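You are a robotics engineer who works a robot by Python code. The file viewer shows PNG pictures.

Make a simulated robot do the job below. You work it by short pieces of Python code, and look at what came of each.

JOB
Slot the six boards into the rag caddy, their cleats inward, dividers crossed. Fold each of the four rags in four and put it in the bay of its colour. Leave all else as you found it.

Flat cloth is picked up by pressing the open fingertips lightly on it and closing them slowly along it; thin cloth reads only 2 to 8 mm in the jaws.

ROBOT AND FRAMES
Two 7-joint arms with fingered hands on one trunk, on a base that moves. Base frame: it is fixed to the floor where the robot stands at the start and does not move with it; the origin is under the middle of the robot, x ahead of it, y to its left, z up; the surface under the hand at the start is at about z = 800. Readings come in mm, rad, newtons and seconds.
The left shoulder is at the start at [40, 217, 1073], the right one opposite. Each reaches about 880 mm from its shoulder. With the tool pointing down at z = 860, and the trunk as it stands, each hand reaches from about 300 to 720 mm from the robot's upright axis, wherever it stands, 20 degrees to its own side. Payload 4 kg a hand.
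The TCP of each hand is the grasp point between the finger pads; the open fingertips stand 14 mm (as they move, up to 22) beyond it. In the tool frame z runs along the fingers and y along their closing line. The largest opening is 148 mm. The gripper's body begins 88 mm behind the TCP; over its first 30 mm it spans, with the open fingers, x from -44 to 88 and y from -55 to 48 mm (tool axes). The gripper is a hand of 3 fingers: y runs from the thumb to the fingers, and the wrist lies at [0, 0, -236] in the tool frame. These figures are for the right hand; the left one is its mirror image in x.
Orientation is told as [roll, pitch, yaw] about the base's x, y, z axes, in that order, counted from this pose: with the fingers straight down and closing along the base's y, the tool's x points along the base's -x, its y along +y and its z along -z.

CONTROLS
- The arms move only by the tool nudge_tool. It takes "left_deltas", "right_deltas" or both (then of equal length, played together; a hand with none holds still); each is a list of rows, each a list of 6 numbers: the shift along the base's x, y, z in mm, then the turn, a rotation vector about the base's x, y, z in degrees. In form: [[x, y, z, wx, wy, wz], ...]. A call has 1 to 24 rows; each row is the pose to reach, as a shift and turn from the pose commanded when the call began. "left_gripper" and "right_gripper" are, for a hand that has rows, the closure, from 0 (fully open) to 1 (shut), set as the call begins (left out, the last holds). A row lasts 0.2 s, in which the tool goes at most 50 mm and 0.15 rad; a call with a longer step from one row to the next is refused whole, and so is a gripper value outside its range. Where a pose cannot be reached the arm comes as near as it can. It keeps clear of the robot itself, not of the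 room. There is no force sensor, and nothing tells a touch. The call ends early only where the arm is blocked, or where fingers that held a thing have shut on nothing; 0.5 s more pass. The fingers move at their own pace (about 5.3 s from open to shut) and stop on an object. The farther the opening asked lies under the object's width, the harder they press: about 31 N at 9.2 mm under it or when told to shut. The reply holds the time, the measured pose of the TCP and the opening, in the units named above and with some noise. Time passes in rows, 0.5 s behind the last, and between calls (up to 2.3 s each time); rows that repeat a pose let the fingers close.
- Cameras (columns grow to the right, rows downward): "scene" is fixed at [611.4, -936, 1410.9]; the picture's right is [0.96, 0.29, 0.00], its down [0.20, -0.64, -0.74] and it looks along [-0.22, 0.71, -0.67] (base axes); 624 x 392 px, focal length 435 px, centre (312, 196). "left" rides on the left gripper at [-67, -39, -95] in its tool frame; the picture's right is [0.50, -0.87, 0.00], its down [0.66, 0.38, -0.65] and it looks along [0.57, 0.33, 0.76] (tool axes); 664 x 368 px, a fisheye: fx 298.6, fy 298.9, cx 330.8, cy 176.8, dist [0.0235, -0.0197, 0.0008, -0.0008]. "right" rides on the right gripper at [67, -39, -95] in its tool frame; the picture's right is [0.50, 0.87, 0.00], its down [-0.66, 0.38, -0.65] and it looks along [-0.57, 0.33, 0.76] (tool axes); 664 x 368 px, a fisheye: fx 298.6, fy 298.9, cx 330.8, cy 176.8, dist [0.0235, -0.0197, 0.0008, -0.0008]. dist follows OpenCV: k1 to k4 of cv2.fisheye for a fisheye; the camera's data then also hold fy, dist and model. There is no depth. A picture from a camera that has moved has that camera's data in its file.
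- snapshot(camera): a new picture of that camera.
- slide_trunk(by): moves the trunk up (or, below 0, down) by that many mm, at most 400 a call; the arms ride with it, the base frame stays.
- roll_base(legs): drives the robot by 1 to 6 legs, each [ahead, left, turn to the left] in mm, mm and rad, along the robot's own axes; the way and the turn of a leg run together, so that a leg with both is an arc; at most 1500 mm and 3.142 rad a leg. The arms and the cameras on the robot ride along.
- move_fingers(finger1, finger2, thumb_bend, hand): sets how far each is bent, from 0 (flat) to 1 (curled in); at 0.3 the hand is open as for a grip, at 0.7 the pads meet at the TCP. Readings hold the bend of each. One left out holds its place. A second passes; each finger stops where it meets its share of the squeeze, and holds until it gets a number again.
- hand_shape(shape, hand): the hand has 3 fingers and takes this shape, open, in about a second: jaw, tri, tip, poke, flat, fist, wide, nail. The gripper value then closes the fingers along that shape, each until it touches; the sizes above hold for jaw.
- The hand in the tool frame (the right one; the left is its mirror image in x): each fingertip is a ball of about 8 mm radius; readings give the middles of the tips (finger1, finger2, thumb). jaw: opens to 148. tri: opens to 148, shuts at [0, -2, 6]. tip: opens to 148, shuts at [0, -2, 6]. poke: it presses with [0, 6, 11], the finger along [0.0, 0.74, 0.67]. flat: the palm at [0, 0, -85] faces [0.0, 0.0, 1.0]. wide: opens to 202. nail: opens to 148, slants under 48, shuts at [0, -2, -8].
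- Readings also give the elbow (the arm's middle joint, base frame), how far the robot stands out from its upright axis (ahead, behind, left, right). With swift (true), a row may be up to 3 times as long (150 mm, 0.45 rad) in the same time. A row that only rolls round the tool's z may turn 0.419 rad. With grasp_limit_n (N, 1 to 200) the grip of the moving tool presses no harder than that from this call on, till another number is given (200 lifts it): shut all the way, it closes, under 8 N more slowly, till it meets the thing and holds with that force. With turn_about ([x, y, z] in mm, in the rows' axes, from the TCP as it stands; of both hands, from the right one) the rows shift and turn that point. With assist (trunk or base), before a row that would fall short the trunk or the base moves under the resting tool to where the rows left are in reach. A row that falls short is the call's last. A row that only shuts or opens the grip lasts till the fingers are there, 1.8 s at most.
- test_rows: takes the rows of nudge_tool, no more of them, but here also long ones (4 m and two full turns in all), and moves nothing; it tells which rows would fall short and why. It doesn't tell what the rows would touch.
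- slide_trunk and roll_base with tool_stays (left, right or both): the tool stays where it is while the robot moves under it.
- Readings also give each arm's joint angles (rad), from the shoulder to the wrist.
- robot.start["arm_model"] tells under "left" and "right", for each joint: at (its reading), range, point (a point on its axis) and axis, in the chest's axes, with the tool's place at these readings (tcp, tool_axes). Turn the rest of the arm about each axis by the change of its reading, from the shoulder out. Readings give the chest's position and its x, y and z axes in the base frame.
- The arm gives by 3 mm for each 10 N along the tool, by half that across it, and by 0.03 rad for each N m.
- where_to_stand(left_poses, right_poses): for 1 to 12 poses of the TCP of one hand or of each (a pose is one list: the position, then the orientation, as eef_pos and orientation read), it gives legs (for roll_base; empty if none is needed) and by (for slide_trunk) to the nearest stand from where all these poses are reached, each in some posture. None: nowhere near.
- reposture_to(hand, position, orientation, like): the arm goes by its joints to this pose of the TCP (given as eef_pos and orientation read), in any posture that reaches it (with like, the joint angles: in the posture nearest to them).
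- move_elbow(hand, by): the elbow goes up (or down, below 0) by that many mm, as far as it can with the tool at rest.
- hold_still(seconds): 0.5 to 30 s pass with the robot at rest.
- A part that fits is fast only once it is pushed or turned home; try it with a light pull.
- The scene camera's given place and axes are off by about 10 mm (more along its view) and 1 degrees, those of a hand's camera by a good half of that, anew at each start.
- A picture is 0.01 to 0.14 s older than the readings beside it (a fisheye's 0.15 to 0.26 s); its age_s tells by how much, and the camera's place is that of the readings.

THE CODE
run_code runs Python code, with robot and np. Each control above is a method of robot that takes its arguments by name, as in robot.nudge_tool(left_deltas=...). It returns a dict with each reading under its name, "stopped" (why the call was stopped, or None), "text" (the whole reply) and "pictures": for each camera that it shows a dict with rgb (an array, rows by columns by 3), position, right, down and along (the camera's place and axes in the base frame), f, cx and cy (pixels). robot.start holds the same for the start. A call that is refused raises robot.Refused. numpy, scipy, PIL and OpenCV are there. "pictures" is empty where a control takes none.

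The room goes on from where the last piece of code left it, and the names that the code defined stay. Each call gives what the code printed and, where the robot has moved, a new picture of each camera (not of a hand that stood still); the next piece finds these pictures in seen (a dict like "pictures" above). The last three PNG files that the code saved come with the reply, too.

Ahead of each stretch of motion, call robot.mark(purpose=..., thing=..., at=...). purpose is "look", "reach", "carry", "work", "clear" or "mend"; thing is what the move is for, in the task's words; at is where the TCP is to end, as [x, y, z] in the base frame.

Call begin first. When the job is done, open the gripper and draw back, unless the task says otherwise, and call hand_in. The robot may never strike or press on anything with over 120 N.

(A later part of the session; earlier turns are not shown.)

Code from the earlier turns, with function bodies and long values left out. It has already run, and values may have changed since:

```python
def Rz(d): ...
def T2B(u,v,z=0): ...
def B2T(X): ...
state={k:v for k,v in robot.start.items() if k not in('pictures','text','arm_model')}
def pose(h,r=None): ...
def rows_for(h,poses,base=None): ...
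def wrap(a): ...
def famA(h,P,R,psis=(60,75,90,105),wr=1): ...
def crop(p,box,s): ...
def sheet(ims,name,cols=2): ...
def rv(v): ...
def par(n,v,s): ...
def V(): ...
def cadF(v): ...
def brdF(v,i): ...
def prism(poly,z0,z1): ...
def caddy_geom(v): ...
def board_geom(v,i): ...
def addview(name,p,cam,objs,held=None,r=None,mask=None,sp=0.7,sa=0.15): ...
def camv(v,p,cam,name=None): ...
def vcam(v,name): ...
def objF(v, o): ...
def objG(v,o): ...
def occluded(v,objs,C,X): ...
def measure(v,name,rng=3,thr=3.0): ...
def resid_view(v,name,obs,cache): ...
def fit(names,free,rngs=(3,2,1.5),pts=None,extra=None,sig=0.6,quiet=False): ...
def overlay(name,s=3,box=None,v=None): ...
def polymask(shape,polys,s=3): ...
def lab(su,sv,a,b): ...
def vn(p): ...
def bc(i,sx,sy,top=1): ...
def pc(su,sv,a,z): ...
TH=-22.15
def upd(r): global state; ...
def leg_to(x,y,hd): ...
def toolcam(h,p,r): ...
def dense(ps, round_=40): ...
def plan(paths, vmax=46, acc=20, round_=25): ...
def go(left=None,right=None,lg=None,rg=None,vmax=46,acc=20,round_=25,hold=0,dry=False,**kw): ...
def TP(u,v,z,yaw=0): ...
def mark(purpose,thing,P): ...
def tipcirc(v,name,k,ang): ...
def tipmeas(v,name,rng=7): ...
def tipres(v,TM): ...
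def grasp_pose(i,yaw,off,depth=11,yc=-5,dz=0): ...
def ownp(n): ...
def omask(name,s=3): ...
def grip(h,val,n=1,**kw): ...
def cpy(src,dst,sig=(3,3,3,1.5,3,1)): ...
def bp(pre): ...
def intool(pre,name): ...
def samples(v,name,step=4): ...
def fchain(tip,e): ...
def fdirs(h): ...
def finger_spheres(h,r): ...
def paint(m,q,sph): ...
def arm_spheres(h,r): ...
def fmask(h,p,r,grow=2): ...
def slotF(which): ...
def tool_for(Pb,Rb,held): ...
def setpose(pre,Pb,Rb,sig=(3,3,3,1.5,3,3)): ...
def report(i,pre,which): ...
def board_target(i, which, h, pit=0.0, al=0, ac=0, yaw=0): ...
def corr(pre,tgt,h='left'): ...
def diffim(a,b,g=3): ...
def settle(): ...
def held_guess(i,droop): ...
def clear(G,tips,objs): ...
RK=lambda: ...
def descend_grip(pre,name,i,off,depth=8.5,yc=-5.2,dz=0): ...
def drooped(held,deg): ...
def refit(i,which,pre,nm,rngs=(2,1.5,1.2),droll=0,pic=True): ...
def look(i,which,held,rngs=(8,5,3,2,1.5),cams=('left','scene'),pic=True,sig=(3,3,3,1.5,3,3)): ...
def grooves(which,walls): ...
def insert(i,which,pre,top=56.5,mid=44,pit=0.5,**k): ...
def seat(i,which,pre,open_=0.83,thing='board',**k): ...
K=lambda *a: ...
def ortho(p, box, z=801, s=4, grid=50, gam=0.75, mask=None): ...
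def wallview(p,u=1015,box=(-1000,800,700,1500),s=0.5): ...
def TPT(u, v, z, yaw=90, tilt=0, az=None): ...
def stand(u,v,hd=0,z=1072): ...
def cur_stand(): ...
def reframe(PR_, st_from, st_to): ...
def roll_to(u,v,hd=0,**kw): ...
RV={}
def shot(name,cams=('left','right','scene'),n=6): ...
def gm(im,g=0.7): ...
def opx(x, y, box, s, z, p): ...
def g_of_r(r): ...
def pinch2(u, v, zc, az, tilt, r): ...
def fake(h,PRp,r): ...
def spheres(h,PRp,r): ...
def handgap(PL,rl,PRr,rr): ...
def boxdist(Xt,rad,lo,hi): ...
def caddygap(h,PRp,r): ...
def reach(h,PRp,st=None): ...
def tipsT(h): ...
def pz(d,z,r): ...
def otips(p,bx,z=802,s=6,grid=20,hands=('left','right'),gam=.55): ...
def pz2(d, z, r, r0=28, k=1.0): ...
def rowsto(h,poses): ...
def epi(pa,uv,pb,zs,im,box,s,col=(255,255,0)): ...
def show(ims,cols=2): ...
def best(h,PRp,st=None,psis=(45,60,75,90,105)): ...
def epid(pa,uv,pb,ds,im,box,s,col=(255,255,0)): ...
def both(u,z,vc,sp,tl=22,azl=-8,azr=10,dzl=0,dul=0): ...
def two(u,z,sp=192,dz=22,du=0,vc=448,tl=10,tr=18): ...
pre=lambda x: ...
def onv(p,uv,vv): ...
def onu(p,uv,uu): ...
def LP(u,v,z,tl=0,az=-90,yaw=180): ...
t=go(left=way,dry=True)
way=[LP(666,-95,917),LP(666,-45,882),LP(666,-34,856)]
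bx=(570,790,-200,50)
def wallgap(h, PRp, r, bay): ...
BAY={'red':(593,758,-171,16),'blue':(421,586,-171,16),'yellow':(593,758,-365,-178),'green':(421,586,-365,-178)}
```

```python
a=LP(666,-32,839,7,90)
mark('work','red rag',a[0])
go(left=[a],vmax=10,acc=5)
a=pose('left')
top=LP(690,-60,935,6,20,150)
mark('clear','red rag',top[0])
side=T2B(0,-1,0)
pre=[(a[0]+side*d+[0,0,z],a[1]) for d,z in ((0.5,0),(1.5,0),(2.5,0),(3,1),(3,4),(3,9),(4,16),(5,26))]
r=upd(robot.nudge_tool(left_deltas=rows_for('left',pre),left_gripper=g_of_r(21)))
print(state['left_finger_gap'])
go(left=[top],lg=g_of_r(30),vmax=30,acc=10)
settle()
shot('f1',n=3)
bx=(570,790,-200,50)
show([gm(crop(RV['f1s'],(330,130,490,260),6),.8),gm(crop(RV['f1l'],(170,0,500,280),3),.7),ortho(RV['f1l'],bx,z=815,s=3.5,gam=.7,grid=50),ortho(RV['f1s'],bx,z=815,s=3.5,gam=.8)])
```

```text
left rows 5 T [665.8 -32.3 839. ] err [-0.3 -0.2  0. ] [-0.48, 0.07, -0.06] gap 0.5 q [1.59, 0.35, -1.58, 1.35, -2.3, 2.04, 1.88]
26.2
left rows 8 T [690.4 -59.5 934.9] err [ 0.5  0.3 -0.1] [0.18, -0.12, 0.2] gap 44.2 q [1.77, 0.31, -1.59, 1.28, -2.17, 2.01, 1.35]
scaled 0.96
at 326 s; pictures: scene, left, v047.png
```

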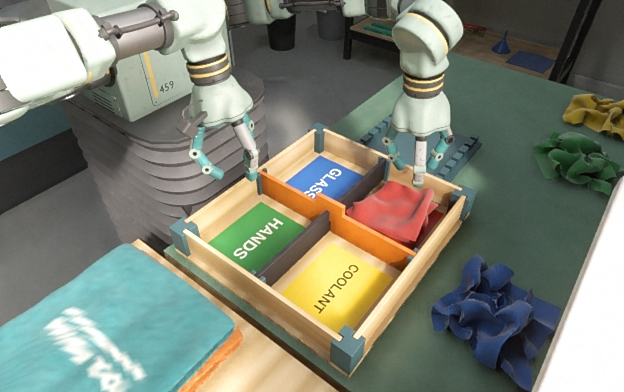

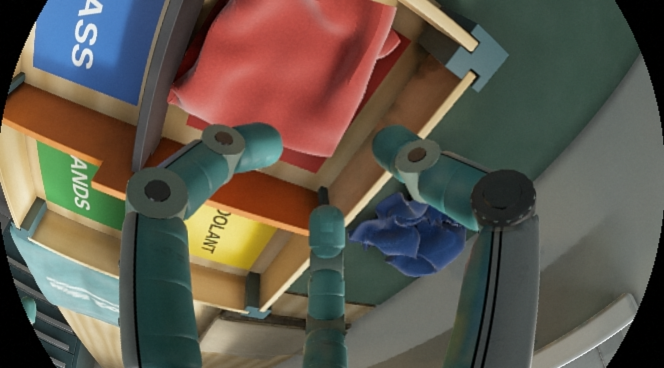

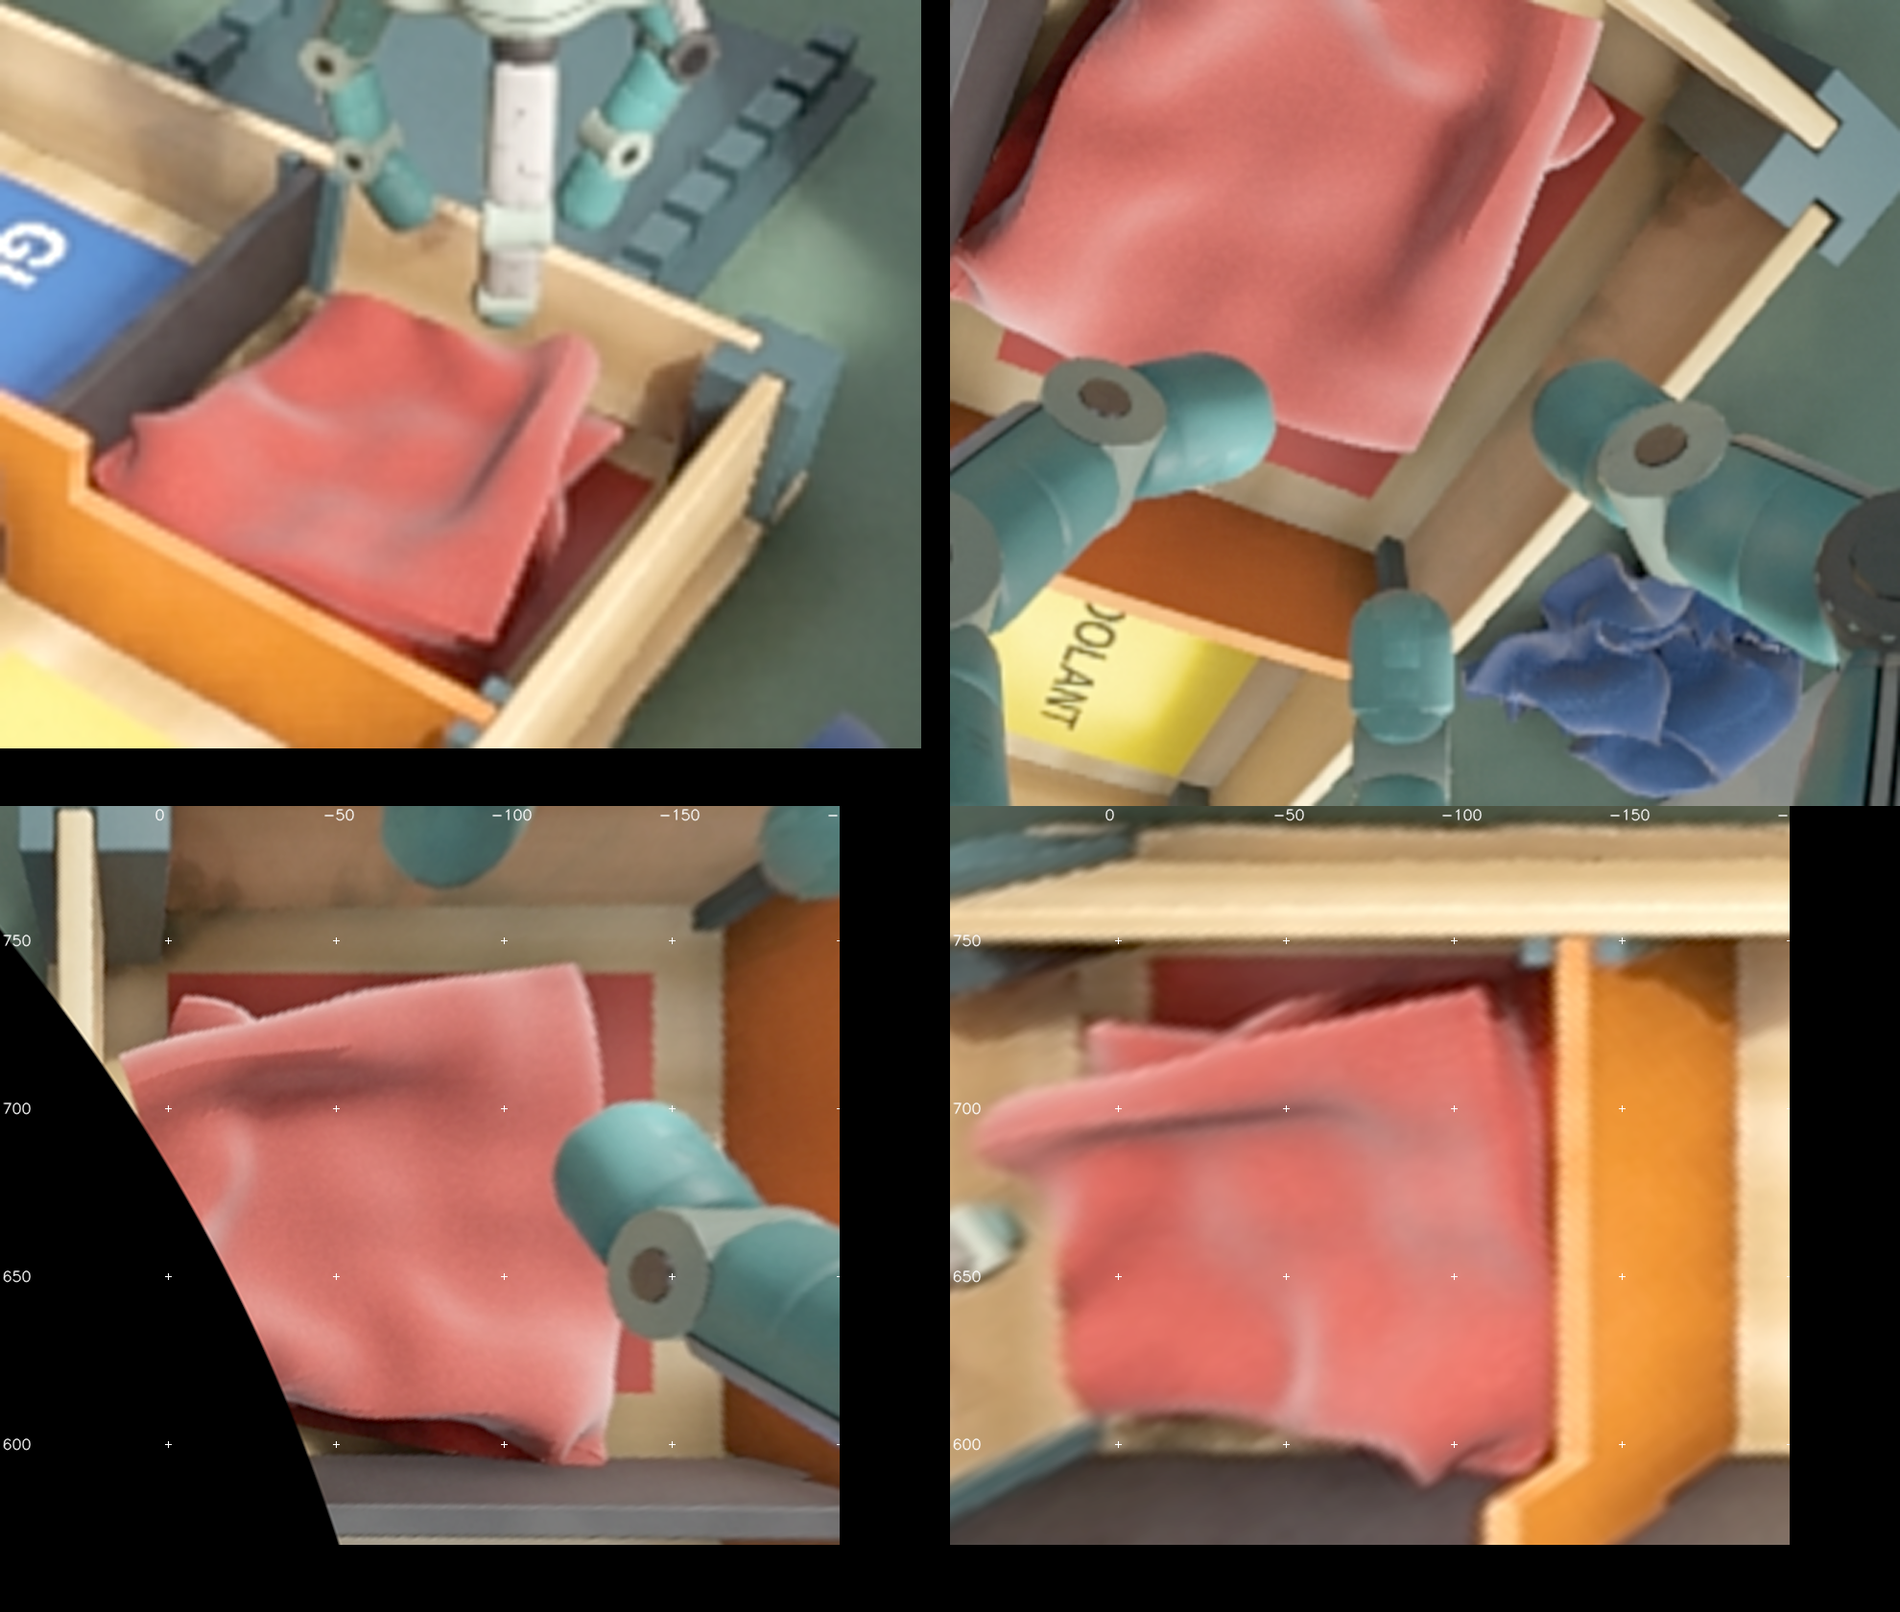

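```python
shot('b0')
show([gm(crop(RV['b0s'],(0,0,624,392),2),0.8)],1)
show([gm(crop(RV['b0l'],(0,0,664,368),2),0.7),gm(crop(RV['b0r'],(0,0,664,368),2),0.7)],1)
for h in('left','right'): print(h,B2T(pose(h)[0]),tipsT(h))
```

```text
left [690.3 -59.4 934.9] [[661.  -59.  926.2]
 [705.3 -85.7 929.2]
 [705.4 -32.9 931.1]]
right [ 472.2 -273.4  965.1] [[ 453.3 -298.7  954.8]
 [ 461.6 -240.1  956.1]
 [ 505.8 -279.1  966.1]]
at 326 s; pictures: v048.png, v049.png
```

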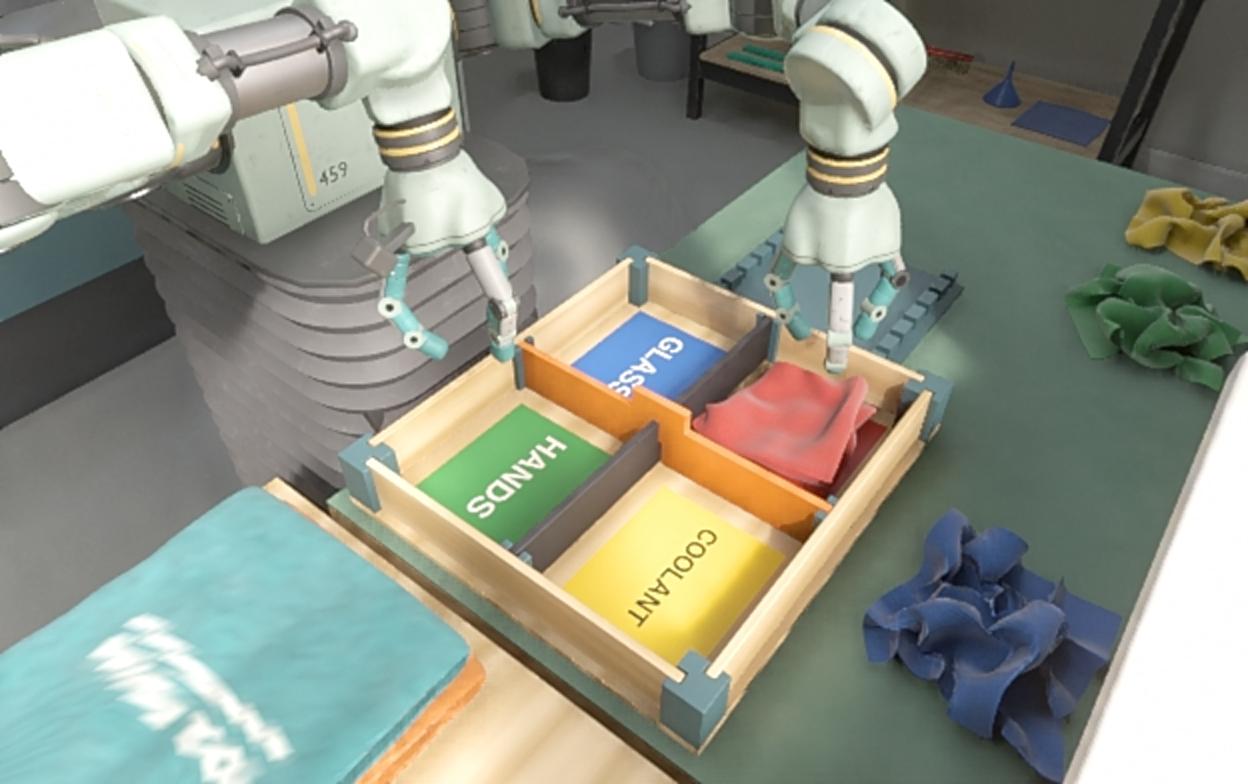

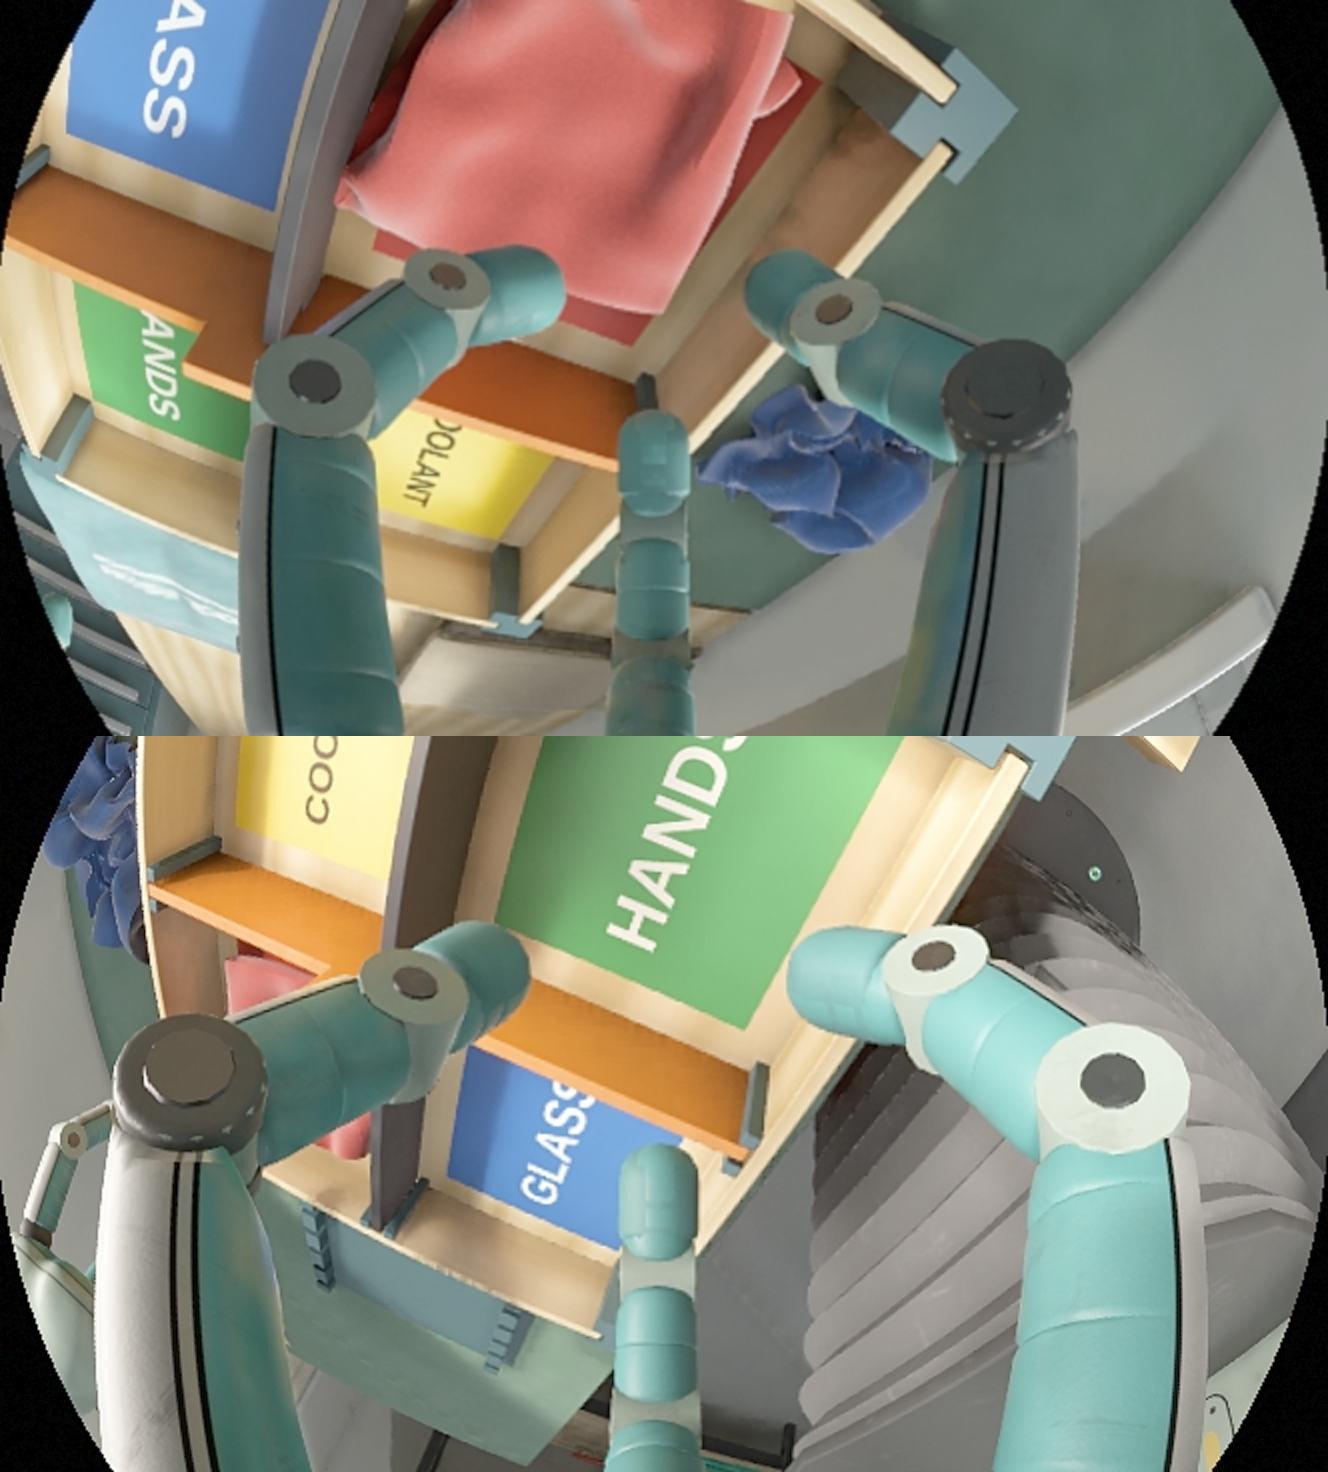

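```python
shot('b0',cams=('scene',),n=16)
show([gm(crop(RV['b0s'],(420,240,570,392),8),0.6)],1)
show([ortho(RV['b0s'],(790,1020,-290,-30),z=803,s=4,grid=20,gam=.6),ortho(RV['b0l'],(790,1020,-290,-30),z=803,s=4,grid=20,gam=.6)],2)
show([gm(crop(RV['b0l'],(340,180,480,290),7),0.6),gm(crop(RV['b0r'],(10,0,110,120),7),0.6)],2)
print(list(RV.keys()))
```

```text
scaled 0.913
scaled 0.969
['a0l', 'a0r', 'a0s', 'a1l', 'a1r', 'a1s', 'a2l', 'a2r', 'a2s', 'a3l', 'a3r', 'a3s', 'a4l', 'a4r', 'a4s', 'a5l', 'a5r', 'a5s', 'a6l', 'a6r', 'a6s', 'a7l', 'a7r', 'a7s', 'a8l', 'a8r', 'a8s', 'a9l', 'a9r', 'a9s', 'b1l', 'b1r', 'b1s', 'b2l', 'b2r', 'b2s', 'b3l', 'b3r', 'b3s', 'b4l', 'b4r', 'b4s', 'b5l', 'b5r', 'b5s', 'b6l', 'b6r', 'b6s', 'b7l', 'b7r', 'b7s', 'b8l', 'b8r', 'b8s', 'b9l', 'c1l', 'c2l', 'c2r', 'c2s', 'c3l', 'c3r', 'c3s', 'c4l', 'c5l', 'c6l', 'c6s', 'c7l', 'c8l', 'c9l', 'c9r', 'c9s', 'd1l', 'd1r', 'd1s', 'd2l', 'd2r', 'd2s', 'd3l', 'd3r', 'd3s', 'd4l', 'd4r', 'd4s', 'd5l', 'd5r', 'd5s', 'd6l', 'd6r', 'd7l', 'd7r', 'd8l', 'd8r', 'd8s', 'd9r', 'e1l', 'e1s', 'e2l', 'e3l', 'e4l', 'e5l', 'e5r', 'e5s', 'e6l', 'e6r', 'e6s', 'e7l', 'e7r', 'e7s', 'e8l', 'e8r', 'e8s', 'e9l', 'e9r', 'e9s', 'f1l', 'f1r', 'f1s', 'b0l', 'b0r', 'b0s']
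at 326 s; pictures: v050.png, v051.png, v052.png
```

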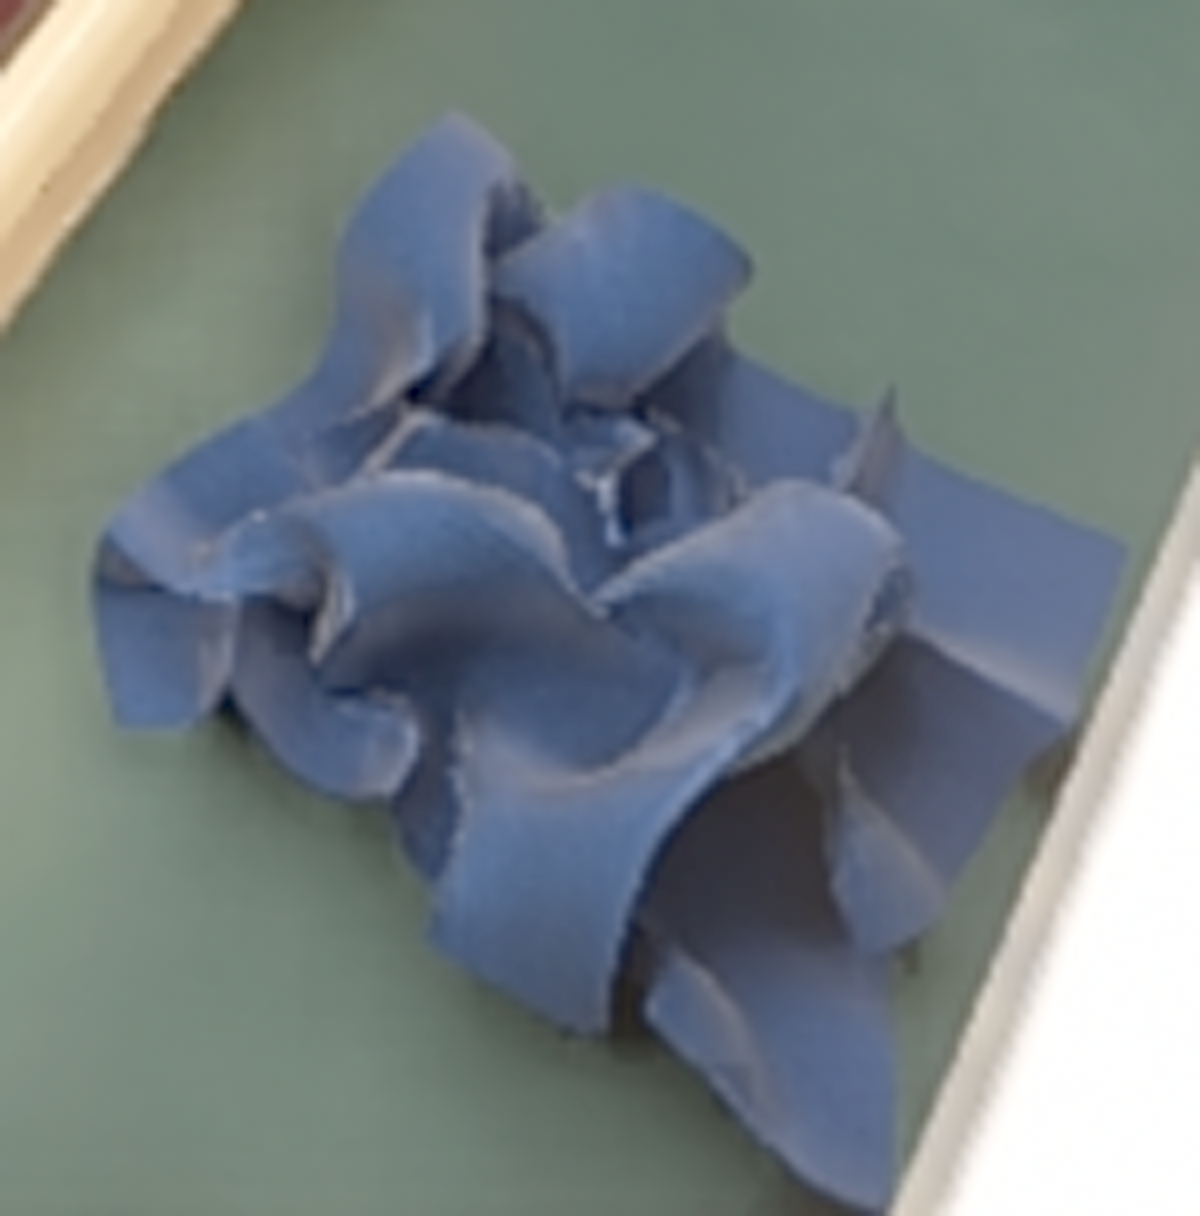

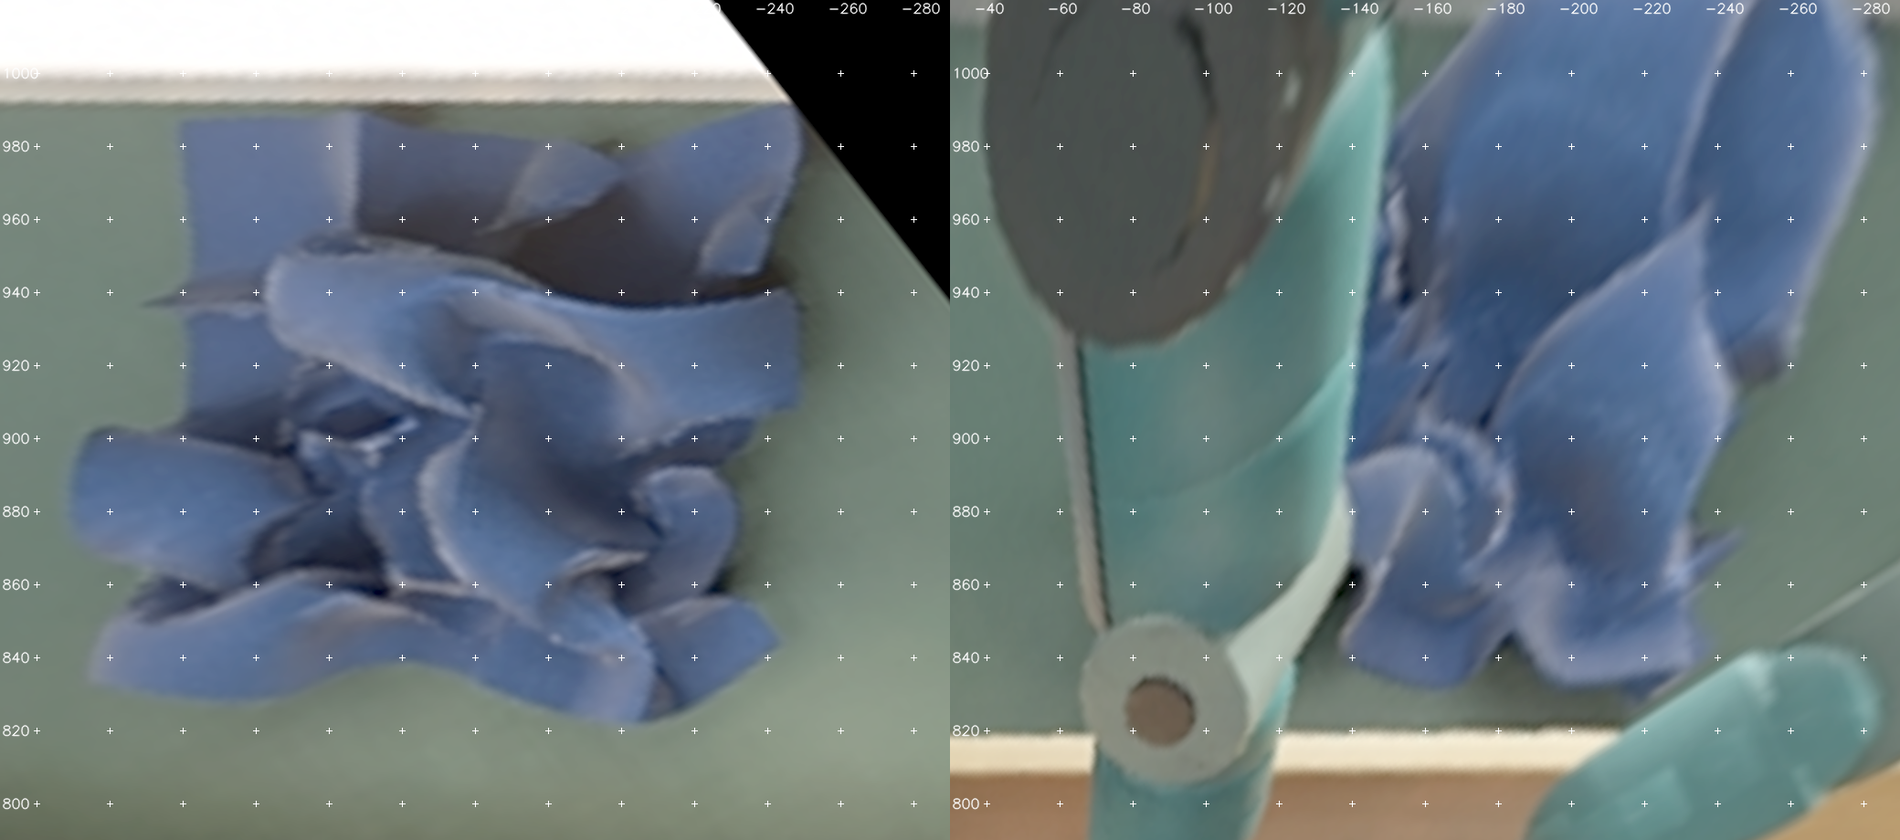

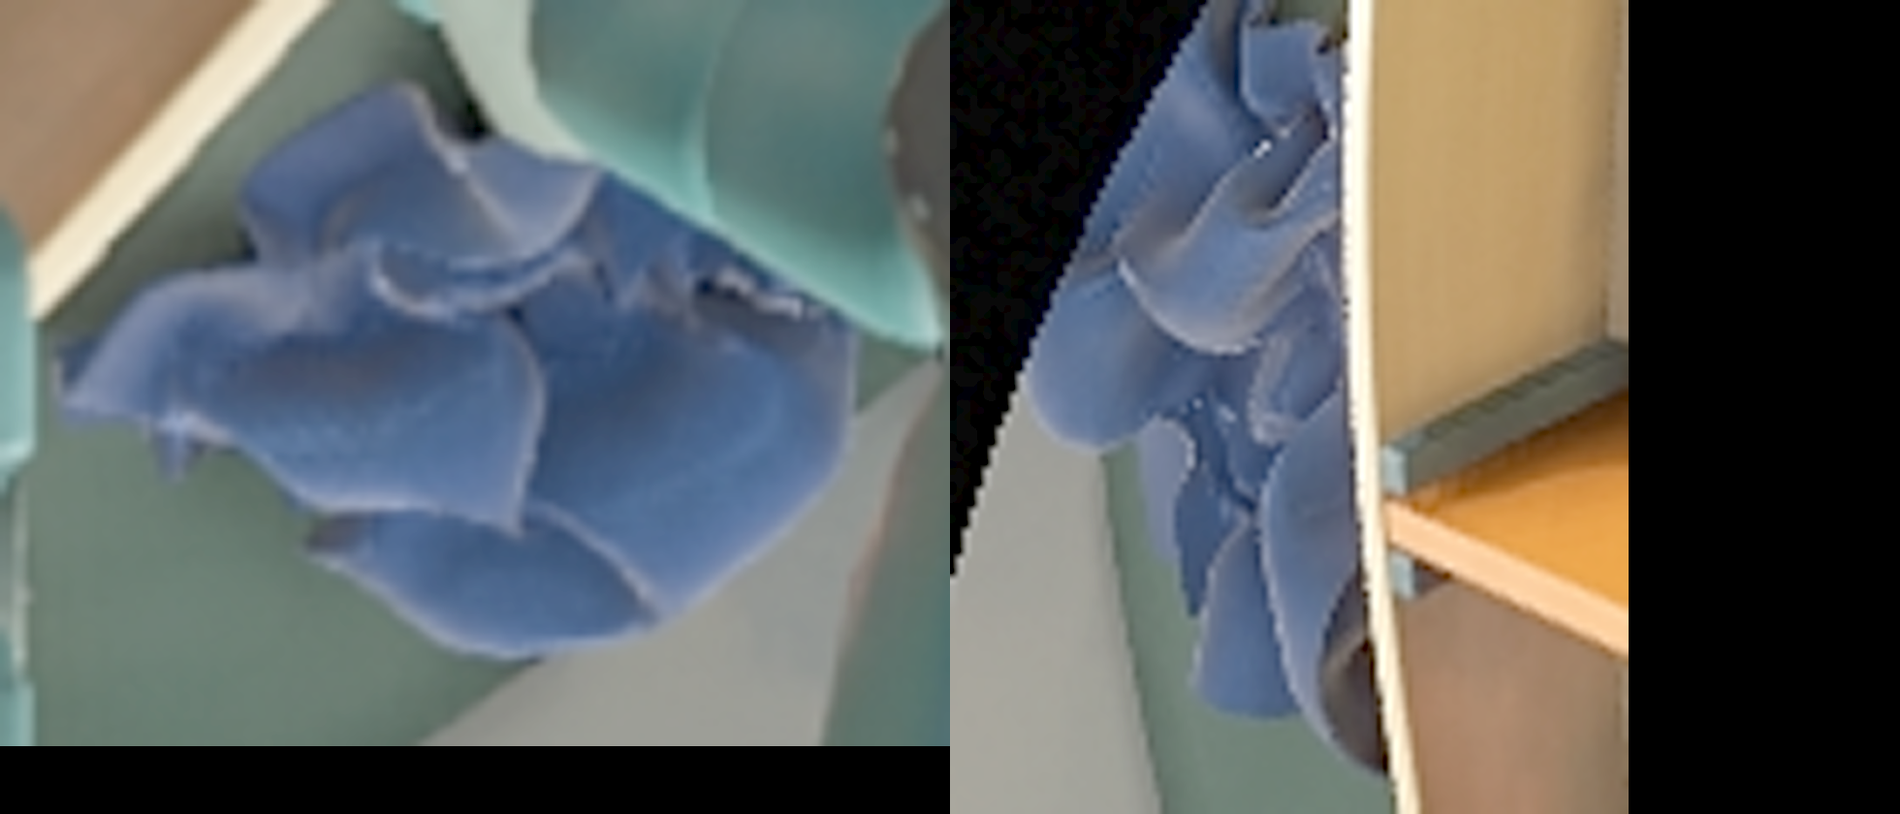

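```python
for tilt in (15,18,22,25):
  for uu in (830,840):
    L=pinch2(uu,-82,810,-12,tilt,30); Rr=pinch2(uu,-222,810,12,tilt,30)
    print(tilt,uu,'reach',round(reach('left',L)),round(reach('right',Rr)),'caddy',round(caddygap('left',L,30),1),round(caddygap('right',Rr,30),1),'hand',round(handgap(L,30,Rr,30),1),B2T(L[0]))
L=pinch2(838,-82,880,-12,22,30); Rr=pinch2(838,-222,880,12,22,30)
print(best('left',L),best('right',Rr),reach('left',L))
```

```text
15 830 reach 664 663 caddy 4.0 4.0 hand 36.9 [842.7 -84.7 819.7]
15 840 reach 673 673 caddy 14.0 14.0 hand 36.9 [852.7 -84.7 819.7]
18 830 reach 651 651 caddy 1.7 1.7 hand 37.9 [842.1 -84.6 820.3]
18 840 reach 661 661 caddy 11.7 11.7 hand 37.9 [852.1 -84.6 820.3]
22 830 reach 635 635 caddy -1.3 -1.3 hand 39.2 [841.4 -84.4 821.2]
22 840 reach 645 645 caddy 8.7 8.7 hand 39.2 [851.4 -84.4 821.2]
25 830 reach 624 624 caddy -3.5 -3.5 hand 40.1 [840.8 -84.3 821.8]
25 840 reach 634 633 caddy 6.5 6.5 hand 40.1 [850.8 -84.3 821.8]
(np.float64(0.32), 60, [1.7, -0.07, -2.07, 0.36, -1.5, 1.36, -0.2]) (np.float64(0.33), 60, [1.71, -0.07, -2.07, 0.36, -1.5, 1.36, -0.19]) 643.7227684613265
at 326 s; pictures: none, as the robot has not moved
```

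```python
L=pinch2(838,-78,872,-12,24,30); Rr=pinch2(838,-226,872,12,24,30)
mark('reach','blue rag',pinch2(840,-82,810,-12,24,30)[0])
Lm=TPT(790,-68,925,108,16,-12); Rm=TPT(720,-240,935,96,20,8)
t=go(left=[Lm,L],right=[Rm,Rr],dry=True)
if 'every row' in t:
    go(left=[Lm,L],right=[Rm,Rr],lg=g_of_r(30),rg=g_of_r(30))
    settle(); shot('g1')
    show([gm(crop(RV['g1l'],(0,0,664,368),2),0.6),gm(crop(RV['g1r'],(0,0,664,368),2),0.6)],1)
```

```text
11 rows; every row is in reach
left fingertips at the last pose, as now bent (base frame): [[761.0, -367.0, 872.0], [732.0, -410.0, 872.0], [781.0, -411.0, 890.0]]
right fingertips at the last pose, as now bent (base frame): [[684.0, -553.0, 871.0], [693.0, -495.0, 871.0], [735.0, -533.0, 892.0]]
left rows 11 T [849.5 -80.2 883.6] err [ 0.5 -0.1  0. ] [-0.16, -0.04, -0.16] gap 44.2 q [1.63, 0.08, -1.61, 0.65, -2.06, 1.42, -0.03]
right rows 11 T [ 848.8 -223.5  883.7] err [-0.1  0.3  0.1] [0.02, 0.11, -0.27] gap 43.9 q [1.67, 0.07, -1.75, 0.64, -1.92, 1.37, 0.0]
at 330 s; pictures: scene, right, left, v053.png
```

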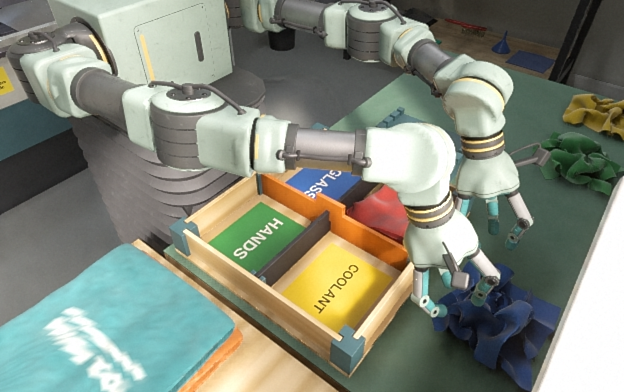

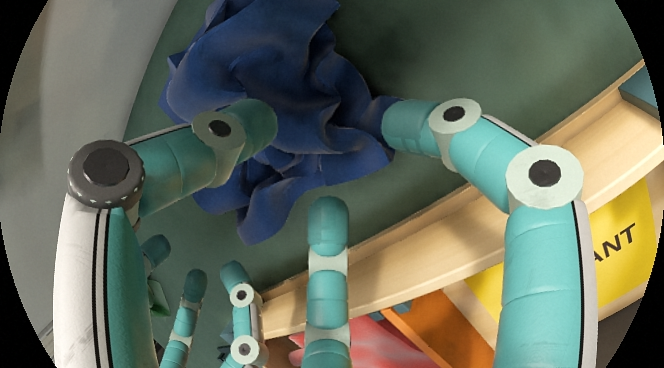

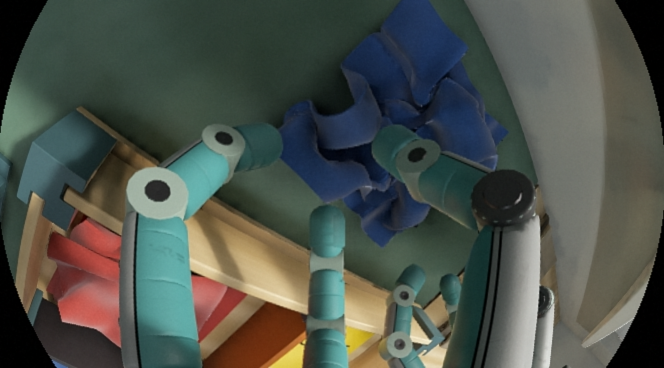

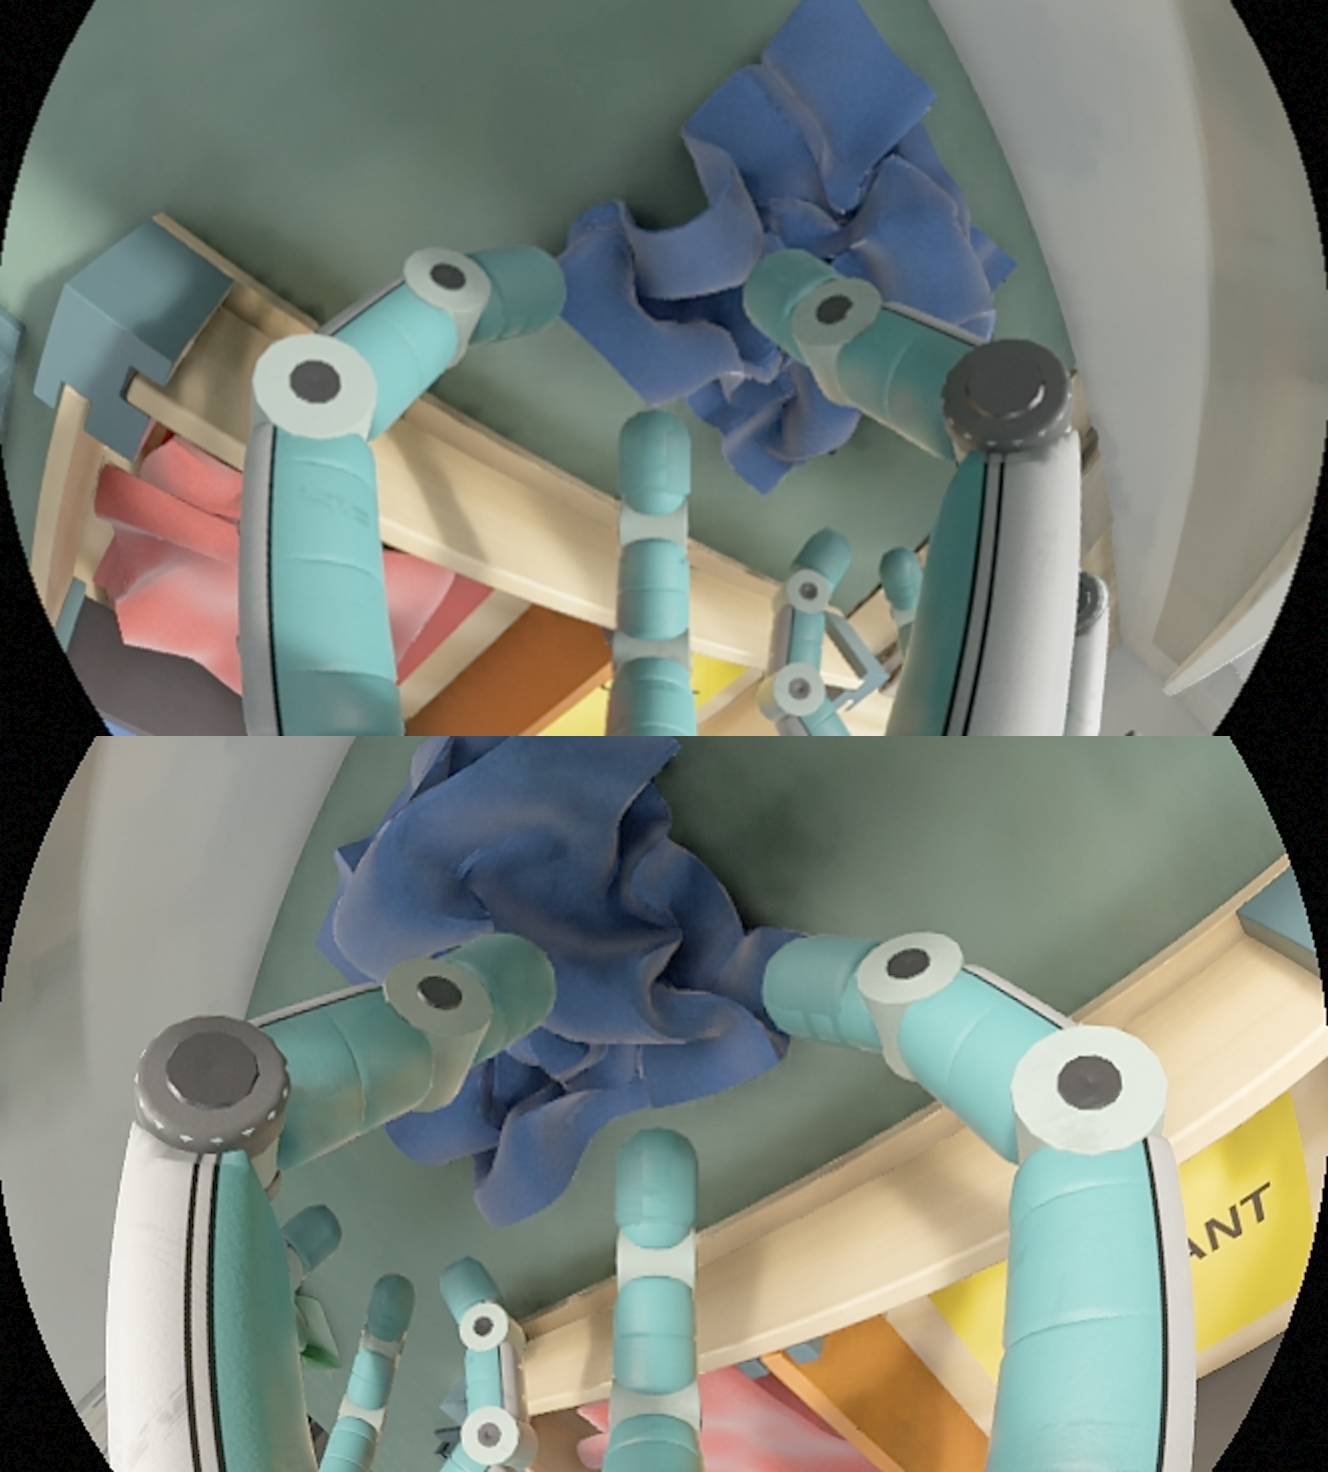

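```python
shot('g1',cams=('left','right'),n=14)
show([gm(crop(RV['g1l'],(250,50,450,260),6),0.5)],1)
show([gm(crop(RV['g1r'],(200,40,440,260),6),0.5)],1)
bx=(790,940,-270,-30)
show([otips(RV['g1l'],bx,z=803,s=5,gam=.5),otips(RV['g1r'],bx,z=803,s=5,gam=.5)],1)
```

```text
at 330 s; pictures: v054.png, v055.png, v056.png
```

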